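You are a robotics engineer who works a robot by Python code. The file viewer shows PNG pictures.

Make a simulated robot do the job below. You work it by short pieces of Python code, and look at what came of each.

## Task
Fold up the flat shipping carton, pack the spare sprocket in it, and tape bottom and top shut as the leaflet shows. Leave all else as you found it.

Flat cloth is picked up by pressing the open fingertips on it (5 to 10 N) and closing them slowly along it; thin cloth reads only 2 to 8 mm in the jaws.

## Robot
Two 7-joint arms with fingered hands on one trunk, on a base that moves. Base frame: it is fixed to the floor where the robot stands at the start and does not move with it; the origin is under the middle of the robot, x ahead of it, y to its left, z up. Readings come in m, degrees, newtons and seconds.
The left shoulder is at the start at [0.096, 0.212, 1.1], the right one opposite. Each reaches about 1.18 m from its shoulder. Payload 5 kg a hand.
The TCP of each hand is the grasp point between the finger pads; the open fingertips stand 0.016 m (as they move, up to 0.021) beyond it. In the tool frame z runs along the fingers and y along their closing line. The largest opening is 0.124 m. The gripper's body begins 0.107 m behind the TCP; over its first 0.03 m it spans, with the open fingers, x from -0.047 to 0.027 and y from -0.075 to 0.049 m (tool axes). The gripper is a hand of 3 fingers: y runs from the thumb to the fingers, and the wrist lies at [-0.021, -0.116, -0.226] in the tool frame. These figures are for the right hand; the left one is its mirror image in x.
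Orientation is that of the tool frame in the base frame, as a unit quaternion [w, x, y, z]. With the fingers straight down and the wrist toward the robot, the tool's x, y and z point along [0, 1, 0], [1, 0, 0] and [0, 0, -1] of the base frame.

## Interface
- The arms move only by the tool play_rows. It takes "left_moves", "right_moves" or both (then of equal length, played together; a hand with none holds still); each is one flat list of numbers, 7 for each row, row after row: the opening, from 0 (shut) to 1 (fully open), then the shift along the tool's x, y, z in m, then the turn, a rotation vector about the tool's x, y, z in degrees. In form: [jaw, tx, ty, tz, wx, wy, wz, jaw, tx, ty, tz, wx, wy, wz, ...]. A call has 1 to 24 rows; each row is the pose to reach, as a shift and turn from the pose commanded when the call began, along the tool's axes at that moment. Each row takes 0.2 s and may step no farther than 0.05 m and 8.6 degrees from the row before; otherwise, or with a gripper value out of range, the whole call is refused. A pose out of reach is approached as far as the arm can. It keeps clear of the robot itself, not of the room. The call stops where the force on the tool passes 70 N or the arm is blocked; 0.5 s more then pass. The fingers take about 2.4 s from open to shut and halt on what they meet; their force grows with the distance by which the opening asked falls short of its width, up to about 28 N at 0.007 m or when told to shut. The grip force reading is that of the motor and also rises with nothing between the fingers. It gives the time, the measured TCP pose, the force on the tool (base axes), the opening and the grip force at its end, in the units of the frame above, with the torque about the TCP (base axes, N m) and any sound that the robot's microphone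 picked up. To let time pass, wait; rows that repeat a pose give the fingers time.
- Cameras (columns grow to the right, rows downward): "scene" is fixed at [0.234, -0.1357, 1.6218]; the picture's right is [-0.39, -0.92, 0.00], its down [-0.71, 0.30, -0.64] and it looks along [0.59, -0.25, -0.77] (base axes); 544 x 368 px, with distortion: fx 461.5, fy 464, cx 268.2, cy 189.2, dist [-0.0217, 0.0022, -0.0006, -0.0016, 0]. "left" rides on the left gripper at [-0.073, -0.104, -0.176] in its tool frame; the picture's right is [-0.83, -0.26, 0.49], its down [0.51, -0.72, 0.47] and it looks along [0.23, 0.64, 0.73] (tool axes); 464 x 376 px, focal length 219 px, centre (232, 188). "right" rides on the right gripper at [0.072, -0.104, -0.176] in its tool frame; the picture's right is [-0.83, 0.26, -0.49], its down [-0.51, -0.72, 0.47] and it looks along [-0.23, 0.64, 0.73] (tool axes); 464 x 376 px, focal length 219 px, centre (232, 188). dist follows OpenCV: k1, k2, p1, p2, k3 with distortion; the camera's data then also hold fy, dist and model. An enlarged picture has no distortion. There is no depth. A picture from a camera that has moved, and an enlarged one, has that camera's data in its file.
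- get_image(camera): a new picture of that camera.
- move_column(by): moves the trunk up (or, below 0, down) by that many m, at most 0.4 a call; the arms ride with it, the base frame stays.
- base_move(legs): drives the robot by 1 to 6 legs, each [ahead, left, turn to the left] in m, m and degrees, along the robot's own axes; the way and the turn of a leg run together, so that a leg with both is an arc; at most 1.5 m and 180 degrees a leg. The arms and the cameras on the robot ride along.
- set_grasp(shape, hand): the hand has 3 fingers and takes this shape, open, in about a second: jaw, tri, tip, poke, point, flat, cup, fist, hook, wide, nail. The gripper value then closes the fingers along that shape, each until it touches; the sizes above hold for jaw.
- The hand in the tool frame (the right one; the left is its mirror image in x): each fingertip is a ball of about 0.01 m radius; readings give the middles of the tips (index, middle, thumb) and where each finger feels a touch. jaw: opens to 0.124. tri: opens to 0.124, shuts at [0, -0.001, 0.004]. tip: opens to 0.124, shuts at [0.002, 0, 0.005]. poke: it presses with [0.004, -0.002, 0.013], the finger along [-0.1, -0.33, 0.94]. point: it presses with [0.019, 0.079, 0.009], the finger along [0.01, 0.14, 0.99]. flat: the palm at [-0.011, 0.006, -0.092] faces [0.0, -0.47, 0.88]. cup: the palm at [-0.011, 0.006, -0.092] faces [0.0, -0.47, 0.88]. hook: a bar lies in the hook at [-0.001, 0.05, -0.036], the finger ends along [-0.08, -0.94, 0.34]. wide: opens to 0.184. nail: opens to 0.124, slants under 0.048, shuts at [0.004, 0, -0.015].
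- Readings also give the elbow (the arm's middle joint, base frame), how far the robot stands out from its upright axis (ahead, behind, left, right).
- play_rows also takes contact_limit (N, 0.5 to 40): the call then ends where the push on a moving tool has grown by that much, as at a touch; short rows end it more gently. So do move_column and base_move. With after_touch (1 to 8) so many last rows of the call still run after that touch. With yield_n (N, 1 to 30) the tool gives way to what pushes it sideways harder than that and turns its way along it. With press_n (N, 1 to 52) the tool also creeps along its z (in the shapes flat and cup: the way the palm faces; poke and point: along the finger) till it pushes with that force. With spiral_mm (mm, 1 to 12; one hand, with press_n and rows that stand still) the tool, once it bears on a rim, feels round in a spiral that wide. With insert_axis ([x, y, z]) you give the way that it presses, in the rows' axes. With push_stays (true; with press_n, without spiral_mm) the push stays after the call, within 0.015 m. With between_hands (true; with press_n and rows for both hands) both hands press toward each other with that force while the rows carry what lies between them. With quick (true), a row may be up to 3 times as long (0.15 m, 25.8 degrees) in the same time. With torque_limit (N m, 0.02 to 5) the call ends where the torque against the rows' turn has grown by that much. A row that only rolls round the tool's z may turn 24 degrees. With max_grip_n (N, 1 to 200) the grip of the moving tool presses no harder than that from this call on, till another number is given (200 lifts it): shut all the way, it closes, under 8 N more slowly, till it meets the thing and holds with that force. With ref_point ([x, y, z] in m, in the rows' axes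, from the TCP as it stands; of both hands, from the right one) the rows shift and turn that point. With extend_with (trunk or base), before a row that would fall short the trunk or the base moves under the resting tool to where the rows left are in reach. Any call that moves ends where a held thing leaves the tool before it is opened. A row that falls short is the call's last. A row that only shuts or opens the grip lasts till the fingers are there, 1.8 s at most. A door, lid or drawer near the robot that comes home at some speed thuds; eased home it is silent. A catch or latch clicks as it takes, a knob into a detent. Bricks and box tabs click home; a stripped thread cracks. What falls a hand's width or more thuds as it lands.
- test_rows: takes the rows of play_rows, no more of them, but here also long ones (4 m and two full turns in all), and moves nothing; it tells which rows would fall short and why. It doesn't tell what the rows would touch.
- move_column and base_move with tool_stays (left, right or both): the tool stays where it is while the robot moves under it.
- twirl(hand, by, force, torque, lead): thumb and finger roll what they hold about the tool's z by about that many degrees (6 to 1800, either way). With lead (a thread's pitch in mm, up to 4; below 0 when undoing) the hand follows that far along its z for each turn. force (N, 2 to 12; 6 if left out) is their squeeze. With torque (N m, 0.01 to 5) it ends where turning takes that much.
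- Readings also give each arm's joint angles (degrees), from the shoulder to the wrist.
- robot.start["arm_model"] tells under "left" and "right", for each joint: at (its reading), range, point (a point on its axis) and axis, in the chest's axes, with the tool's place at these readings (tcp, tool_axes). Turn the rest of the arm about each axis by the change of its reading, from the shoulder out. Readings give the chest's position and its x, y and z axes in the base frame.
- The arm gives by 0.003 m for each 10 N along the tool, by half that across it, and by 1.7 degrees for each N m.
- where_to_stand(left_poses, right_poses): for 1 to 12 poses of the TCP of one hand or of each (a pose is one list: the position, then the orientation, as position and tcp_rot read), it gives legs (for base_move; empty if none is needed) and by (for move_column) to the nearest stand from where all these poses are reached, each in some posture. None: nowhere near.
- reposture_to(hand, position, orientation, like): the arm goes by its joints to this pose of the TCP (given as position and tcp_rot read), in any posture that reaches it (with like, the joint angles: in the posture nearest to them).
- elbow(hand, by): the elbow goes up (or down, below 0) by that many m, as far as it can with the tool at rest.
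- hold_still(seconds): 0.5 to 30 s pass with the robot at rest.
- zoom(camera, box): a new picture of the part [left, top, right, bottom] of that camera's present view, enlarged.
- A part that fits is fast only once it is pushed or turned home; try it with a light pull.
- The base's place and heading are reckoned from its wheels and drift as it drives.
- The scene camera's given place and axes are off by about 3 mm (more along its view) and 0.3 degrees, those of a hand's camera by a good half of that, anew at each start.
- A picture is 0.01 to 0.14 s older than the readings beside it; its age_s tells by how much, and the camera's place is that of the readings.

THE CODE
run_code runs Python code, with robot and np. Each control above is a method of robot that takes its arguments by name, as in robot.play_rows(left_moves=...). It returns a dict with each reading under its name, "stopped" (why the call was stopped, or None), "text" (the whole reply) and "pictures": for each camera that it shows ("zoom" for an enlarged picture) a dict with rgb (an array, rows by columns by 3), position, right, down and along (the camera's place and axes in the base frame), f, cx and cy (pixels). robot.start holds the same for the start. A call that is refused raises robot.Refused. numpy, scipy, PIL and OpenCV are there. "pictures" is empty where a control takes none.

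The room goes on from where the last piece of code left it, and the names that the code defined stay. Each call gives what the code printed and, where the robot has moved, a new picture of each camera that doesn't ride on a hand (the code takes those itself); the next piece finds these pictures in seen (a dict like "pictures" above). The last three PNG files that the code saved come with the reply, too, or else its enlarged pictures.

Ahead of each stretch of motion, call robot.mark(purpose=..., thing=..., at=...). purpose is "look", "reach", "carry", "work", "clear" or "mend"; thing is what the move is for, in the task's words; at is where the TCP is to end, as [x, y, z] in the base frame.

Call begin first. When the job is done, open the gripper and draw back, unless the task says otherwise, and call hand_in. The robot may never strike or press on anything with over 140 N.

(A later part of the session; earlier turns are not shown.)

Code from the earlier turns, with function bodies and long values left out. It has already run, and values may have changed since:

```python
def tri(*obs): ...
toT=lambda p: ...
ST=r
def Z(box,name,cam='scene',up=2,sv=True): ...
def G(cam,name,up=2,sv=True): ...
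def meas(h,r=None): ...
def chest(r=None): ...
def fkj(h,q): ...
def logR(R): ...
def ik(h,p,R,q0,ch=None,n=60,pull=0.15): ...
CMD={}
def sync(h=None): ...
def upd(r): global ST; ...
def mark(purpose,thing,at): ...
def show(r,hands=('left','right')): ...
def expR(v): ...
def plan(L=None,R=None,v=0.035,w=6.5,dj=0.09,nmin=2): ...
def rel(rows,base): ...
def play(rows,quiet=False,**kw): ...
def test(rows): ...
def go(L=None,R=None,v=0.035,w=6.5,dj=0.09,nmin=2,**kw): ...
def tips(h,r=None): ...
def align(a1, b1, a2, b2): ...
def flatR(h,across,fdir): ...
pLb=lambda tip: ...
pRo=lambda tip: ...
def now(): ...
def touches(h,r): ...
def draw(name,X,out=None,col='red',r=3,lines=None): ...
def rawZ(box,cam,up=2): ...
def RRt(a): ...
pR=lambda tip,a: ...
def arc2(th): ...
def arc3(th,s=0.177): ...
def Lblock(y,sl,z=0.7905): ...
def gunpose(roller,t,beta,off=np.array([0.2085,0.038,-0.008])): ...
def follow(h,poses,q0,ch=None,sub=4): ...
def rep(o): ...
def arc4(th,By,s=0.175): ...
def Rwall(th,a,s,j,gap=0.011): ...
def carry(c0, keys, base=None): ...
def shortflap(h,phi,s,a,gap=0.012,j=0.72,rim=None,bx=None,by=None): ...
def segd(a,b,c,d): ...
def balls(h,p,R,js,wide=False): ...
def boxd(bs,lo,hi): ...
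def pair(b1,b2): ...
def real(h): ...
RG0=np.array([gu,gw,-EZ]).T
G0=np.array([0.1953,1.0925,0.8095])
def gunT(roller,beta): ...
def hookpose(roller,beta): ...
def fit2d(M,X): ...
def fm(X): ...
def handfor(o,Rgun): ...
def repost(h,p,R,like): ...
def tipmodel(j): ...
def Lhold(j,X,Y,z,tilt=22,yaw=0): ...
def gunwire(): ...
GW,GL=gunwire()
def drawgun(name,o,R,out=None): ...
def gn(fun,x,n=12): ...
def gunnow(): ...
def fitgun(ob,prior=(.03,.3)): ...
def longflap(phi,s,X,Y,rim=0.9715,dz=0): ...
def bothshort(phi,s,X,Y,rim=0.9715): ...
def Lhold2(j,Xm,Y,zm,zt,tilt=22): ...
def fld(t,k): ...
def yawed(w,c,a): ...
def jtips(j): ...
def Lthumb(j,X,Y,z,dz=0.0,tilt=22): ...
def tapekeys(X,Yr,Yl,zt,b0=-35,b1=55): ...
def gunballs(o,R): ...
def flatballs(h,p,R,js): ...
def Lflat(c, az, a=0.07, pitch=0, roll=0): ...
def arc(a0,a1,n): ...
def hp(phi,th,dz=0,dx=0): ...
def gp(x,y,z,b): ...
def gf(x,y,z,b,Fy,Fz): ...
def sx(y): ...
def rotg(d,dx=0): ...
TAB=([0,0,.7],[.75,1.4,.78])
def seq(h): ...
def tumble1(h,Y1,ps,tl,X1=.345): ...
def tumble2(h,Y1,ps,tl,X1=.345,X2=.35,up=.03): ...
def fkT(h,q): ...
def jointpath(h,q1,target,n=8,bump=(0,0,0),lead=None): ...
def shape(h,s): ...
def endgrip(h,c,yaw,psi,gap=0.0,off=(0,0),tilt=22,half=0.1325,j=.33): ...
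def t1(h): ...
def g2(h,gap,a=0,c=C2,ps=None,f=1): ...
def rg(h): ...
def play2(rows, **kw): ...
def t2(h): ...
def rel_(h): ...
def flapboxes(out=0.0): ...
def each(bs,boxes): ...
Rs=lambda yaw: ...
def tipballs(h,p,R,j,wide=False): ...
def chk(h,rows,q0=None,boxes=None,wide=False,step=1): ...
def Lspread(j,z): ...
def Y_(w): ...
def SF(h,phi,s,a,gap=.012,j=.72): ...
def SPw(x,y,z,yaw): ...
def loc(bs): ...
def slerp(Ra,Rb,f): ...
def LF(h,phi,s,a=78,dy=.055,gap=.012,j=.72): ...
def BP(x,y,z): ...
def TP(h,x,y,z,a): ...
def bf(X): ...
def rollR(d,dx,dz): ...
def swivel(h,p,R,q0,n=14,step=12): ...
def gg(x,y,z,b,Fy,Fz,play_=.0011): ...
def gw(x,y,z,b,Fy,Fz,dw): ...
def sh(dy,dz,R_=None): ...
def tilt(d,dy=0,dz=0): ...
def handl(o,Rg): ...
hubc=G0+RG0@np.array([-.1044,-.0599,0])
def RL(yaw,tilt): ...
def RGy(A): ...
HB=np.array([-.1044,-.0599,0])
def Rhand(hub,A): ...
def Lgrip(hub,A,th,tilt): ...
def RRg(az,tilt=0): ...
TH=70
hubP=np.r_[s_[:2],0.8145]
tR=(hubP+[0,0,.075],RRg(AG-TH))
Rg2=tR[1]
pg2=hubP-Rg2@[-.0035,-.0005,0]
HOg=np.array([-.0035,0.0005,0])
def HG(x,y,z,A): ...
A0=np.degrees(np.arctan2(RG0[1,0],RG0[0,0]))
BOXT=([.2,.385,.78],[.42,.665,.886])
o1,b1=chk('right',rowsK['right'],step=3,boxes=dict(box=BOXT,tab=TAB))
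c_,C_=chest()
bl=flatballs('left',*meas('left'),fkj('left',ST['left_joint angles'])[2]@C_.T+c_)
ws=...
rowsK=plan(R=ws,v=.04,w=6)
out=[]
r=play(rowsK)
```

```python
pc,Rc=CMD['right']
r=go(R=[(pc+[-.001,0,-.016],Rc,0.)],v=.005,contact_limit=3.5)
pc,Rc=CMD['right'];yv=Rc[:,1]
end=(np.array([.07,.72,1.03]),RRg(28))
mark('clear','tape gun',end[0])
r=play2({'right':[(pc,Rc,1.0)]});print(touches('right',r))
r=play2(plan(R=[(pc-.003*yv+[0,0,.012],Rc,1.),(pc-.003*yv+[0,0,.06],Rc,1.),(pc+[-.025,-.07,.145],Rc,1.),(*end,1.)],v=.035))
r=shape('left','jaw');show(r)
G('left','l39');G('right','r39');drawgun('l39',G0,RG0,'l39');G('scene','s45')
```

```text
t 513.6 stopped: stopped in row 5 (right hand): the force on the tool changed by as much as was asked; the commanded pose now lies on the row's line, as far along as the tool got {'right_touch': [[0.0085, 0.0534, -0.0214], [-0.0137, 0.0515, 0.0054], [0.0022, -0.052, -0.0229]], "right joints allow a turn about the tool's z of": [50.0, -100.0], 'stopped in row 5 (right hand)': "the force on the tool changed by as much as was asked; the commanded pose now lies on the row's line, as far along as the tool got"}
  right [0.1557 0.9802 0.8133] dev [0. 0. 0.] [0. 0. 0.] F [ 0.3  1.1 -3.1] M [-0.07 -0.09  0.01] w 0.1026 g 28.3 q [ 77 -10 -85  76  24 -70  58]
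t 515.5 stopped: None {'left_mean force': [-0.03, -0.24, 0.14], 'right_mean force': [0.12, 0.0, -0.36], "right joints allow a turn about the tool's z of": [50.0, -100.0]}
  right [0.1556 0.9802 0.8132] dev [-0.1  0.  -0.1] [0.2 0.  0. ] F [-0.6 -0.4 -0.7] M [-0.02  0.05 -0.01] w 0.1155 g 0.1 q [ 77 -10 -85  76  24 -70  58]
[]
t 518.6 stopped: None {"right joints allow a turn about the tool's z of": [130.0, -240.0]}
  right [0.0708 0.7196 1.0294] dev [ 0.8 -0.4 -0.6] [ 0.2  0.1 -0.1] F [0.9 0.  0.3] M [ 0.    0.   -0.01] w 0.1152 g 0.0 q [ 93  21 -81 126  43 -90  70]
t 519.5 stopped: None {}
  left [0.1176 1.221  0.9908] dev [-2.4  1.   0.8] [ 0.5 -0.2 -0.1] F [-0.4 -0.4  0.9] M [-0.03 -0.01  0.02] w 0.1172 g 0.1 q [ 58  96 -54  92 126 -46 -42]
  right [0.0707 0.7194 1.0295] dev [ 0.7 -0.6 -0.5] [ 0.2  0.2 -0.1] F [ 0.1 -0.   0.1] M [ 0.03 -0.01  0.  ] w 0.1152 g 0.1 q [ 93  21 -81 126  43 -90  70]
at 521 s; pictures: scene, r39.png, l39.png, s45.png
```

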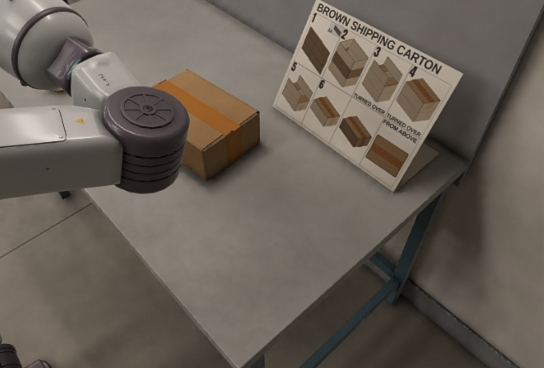

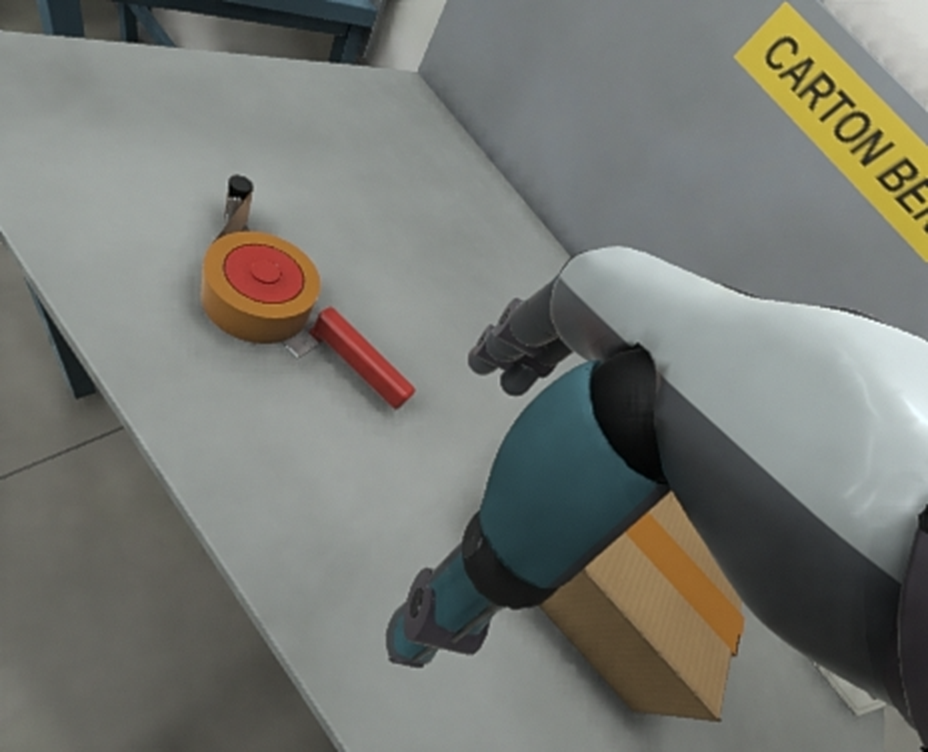

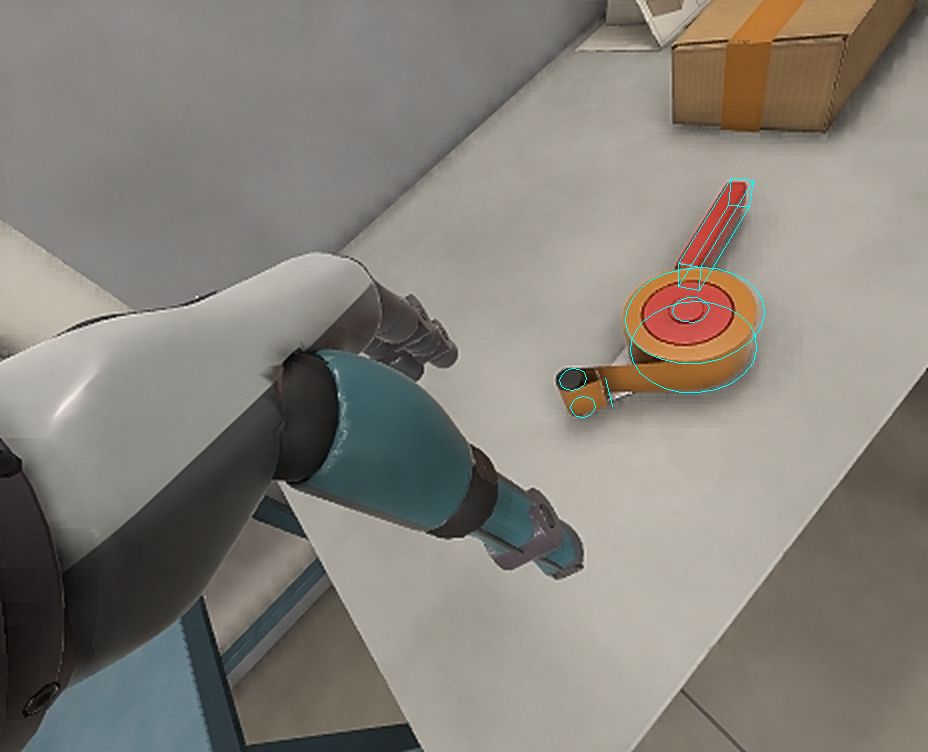

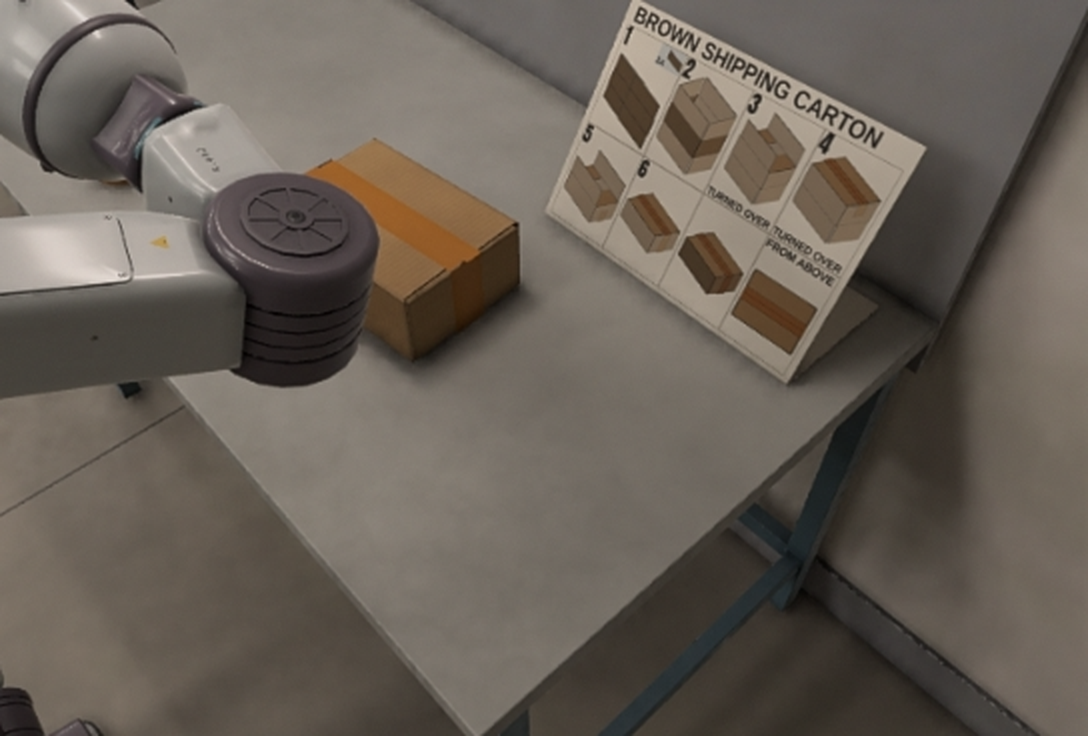

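```python
from PIL import Image
a=np.array(robot.start['pictures']['scene']['rgb']).astype(np.uint8);b=np.array(robot.get_image(camera='scene')['pictures']['scene']['rgb']).astype(np.uint8)
Image.fromarray(np.concatenate([a,b],1)).resize((1632,552)).save('cmp.png')
import cv2
ga,gb=[cv2.cvtColor(x[20:170,300:450],cv2.COLOR_RGB2GRAY).astype(np.float32) for x in(a,b)];print('leaflet shift px',cv2.phaseCorrelate(ga,gb))
print('gun roller',tri(('r39',240,186),('l39',570,377)),'hub',tri(('r39',266,270),('l39',686,311)),'first',G0,hubc)
Z([160,65,280,190],'s46',up=2);Z([325,0,464,80],'l40','left')
```

```text
leaflet shift px ((-0.009332613477013751, -0.0063576416024488935), 0.9848647276136611)
gun roller (array([0.1969, 1.0926, 0.8371]), array([0.0016, 0.0016])) hub (array([0.1578, 0.9825, 0.8388]), array([0.0004, 0.0004])) first [0.1953 1.0925 0.8095] [0.1553 0.979  0.8095]
at 524 s; pictures: cmp.png, s46.png, l40.png
```

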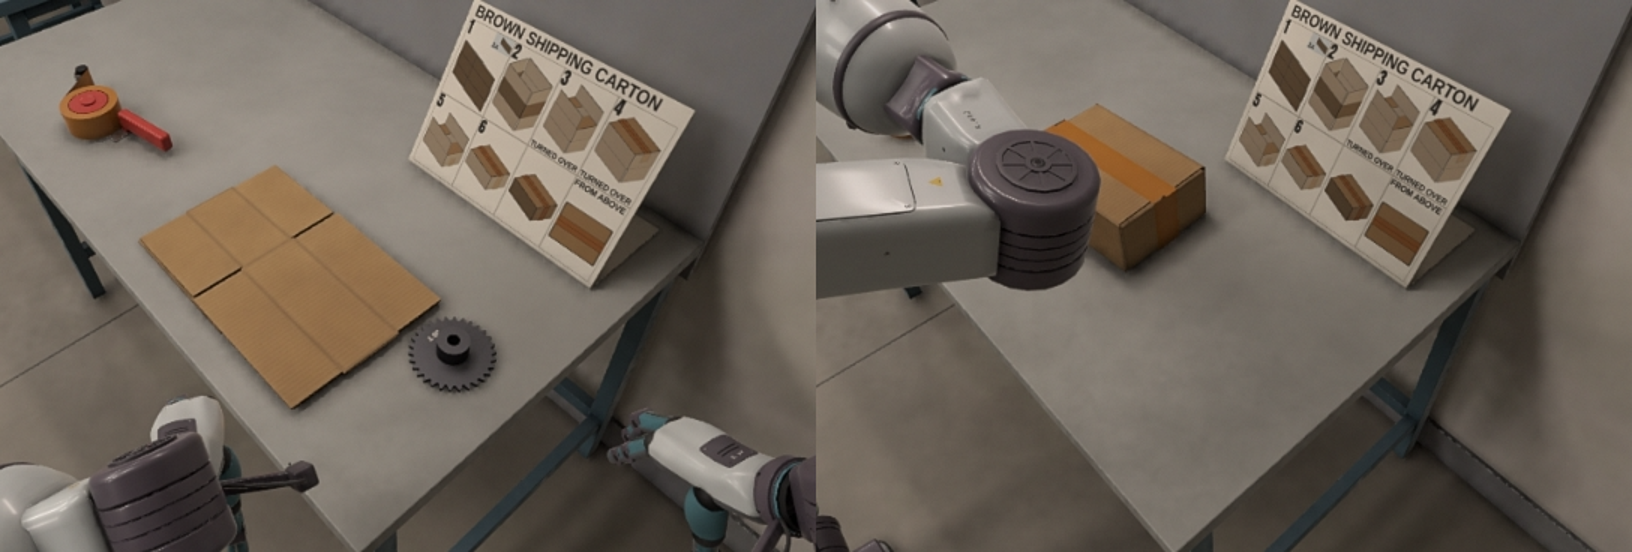

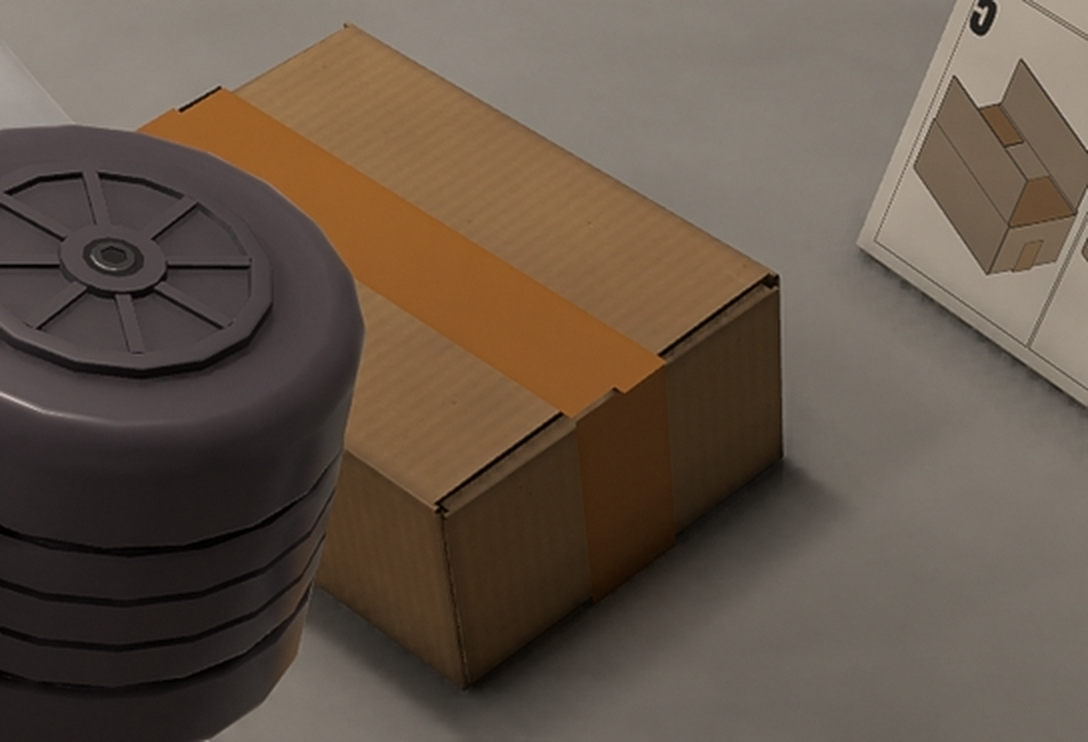

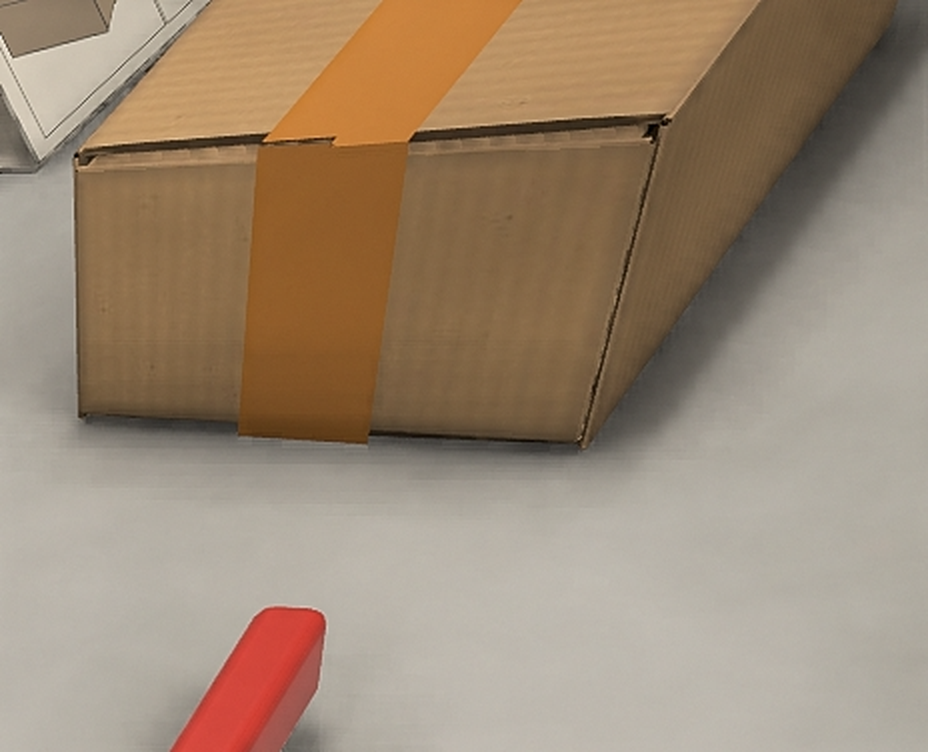

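```python
from PIL import Image
r = robot.get_image(camera="scene")
Image.fromarray(r["pictures"]["scene"]["rgb"]).resize((1088,736)).save("final_scene.png")
print(r["text"][:1500])
for c in ("left","right"):
    q = robot.get_image(camera=c)
    Image.fromarray(q["pictures"][c]["rgb"]).resize((928,752)).save(f"final_{c}.png")
```

```text
taken
at 526 s; pictures: final_scene.png, final_left.png, final_right.png
```

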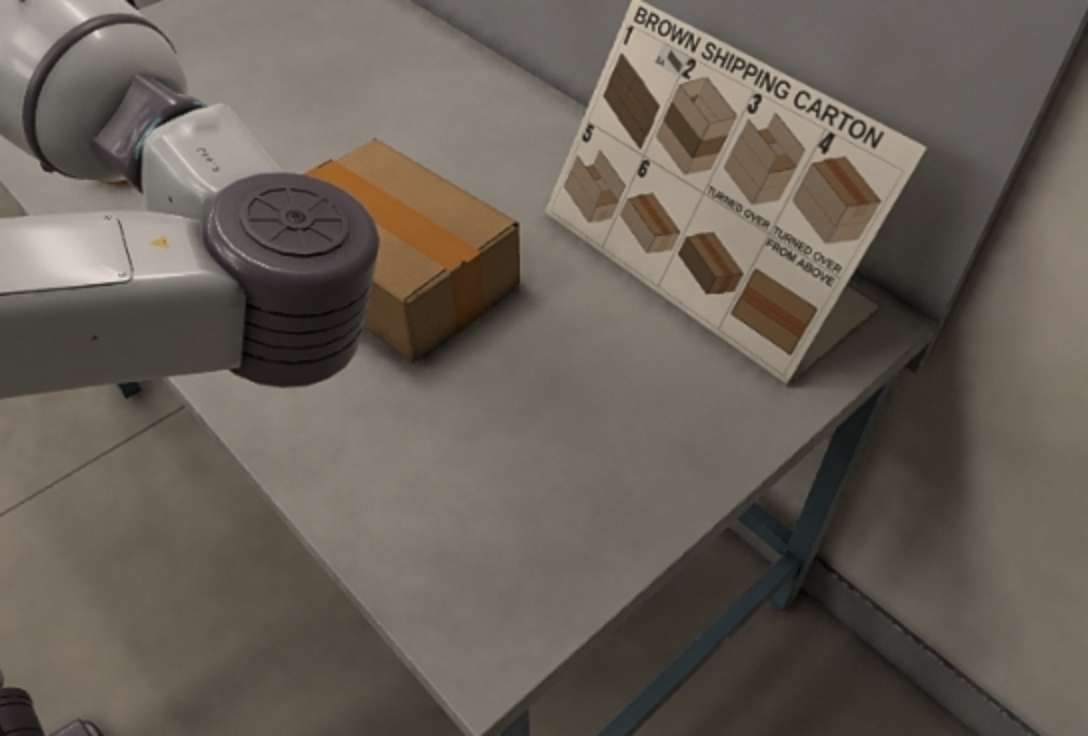

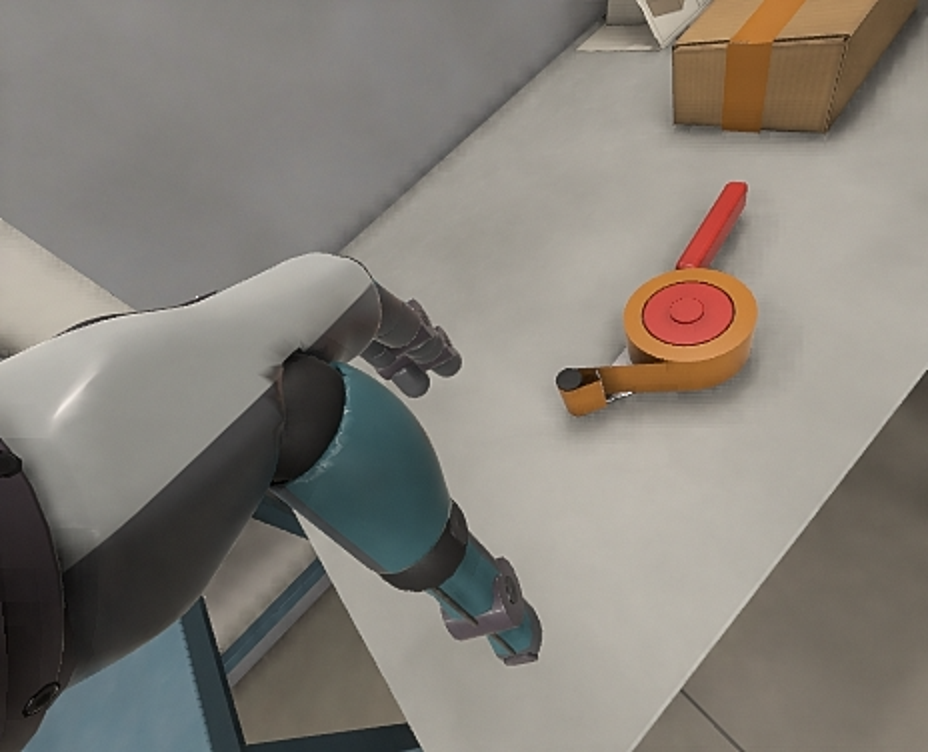

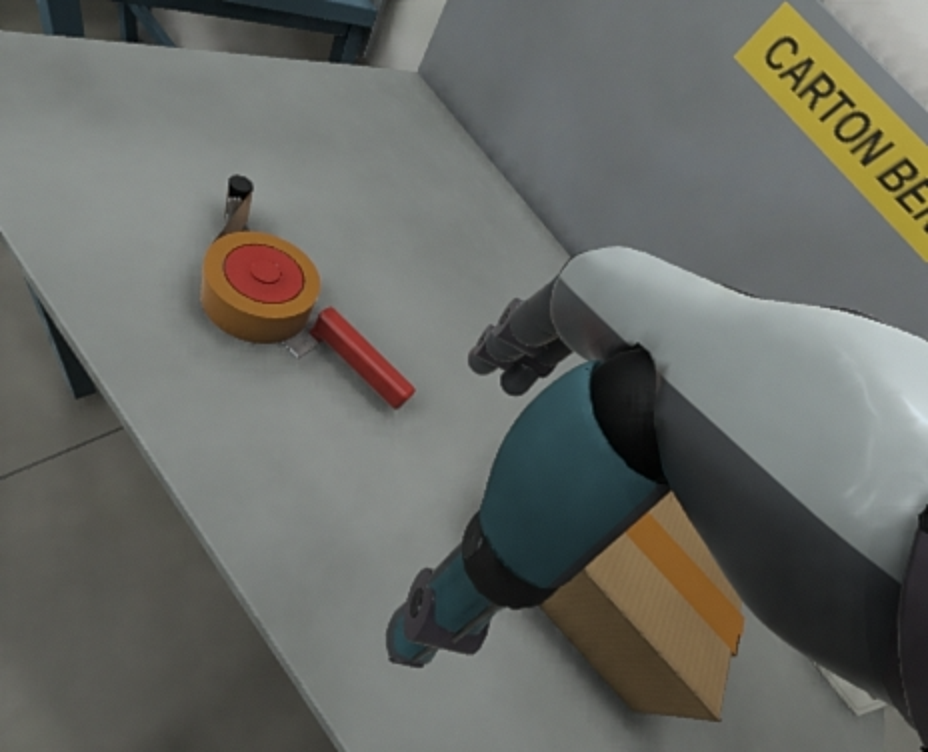

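Request:
hand_in()

```text
Handed in.
```

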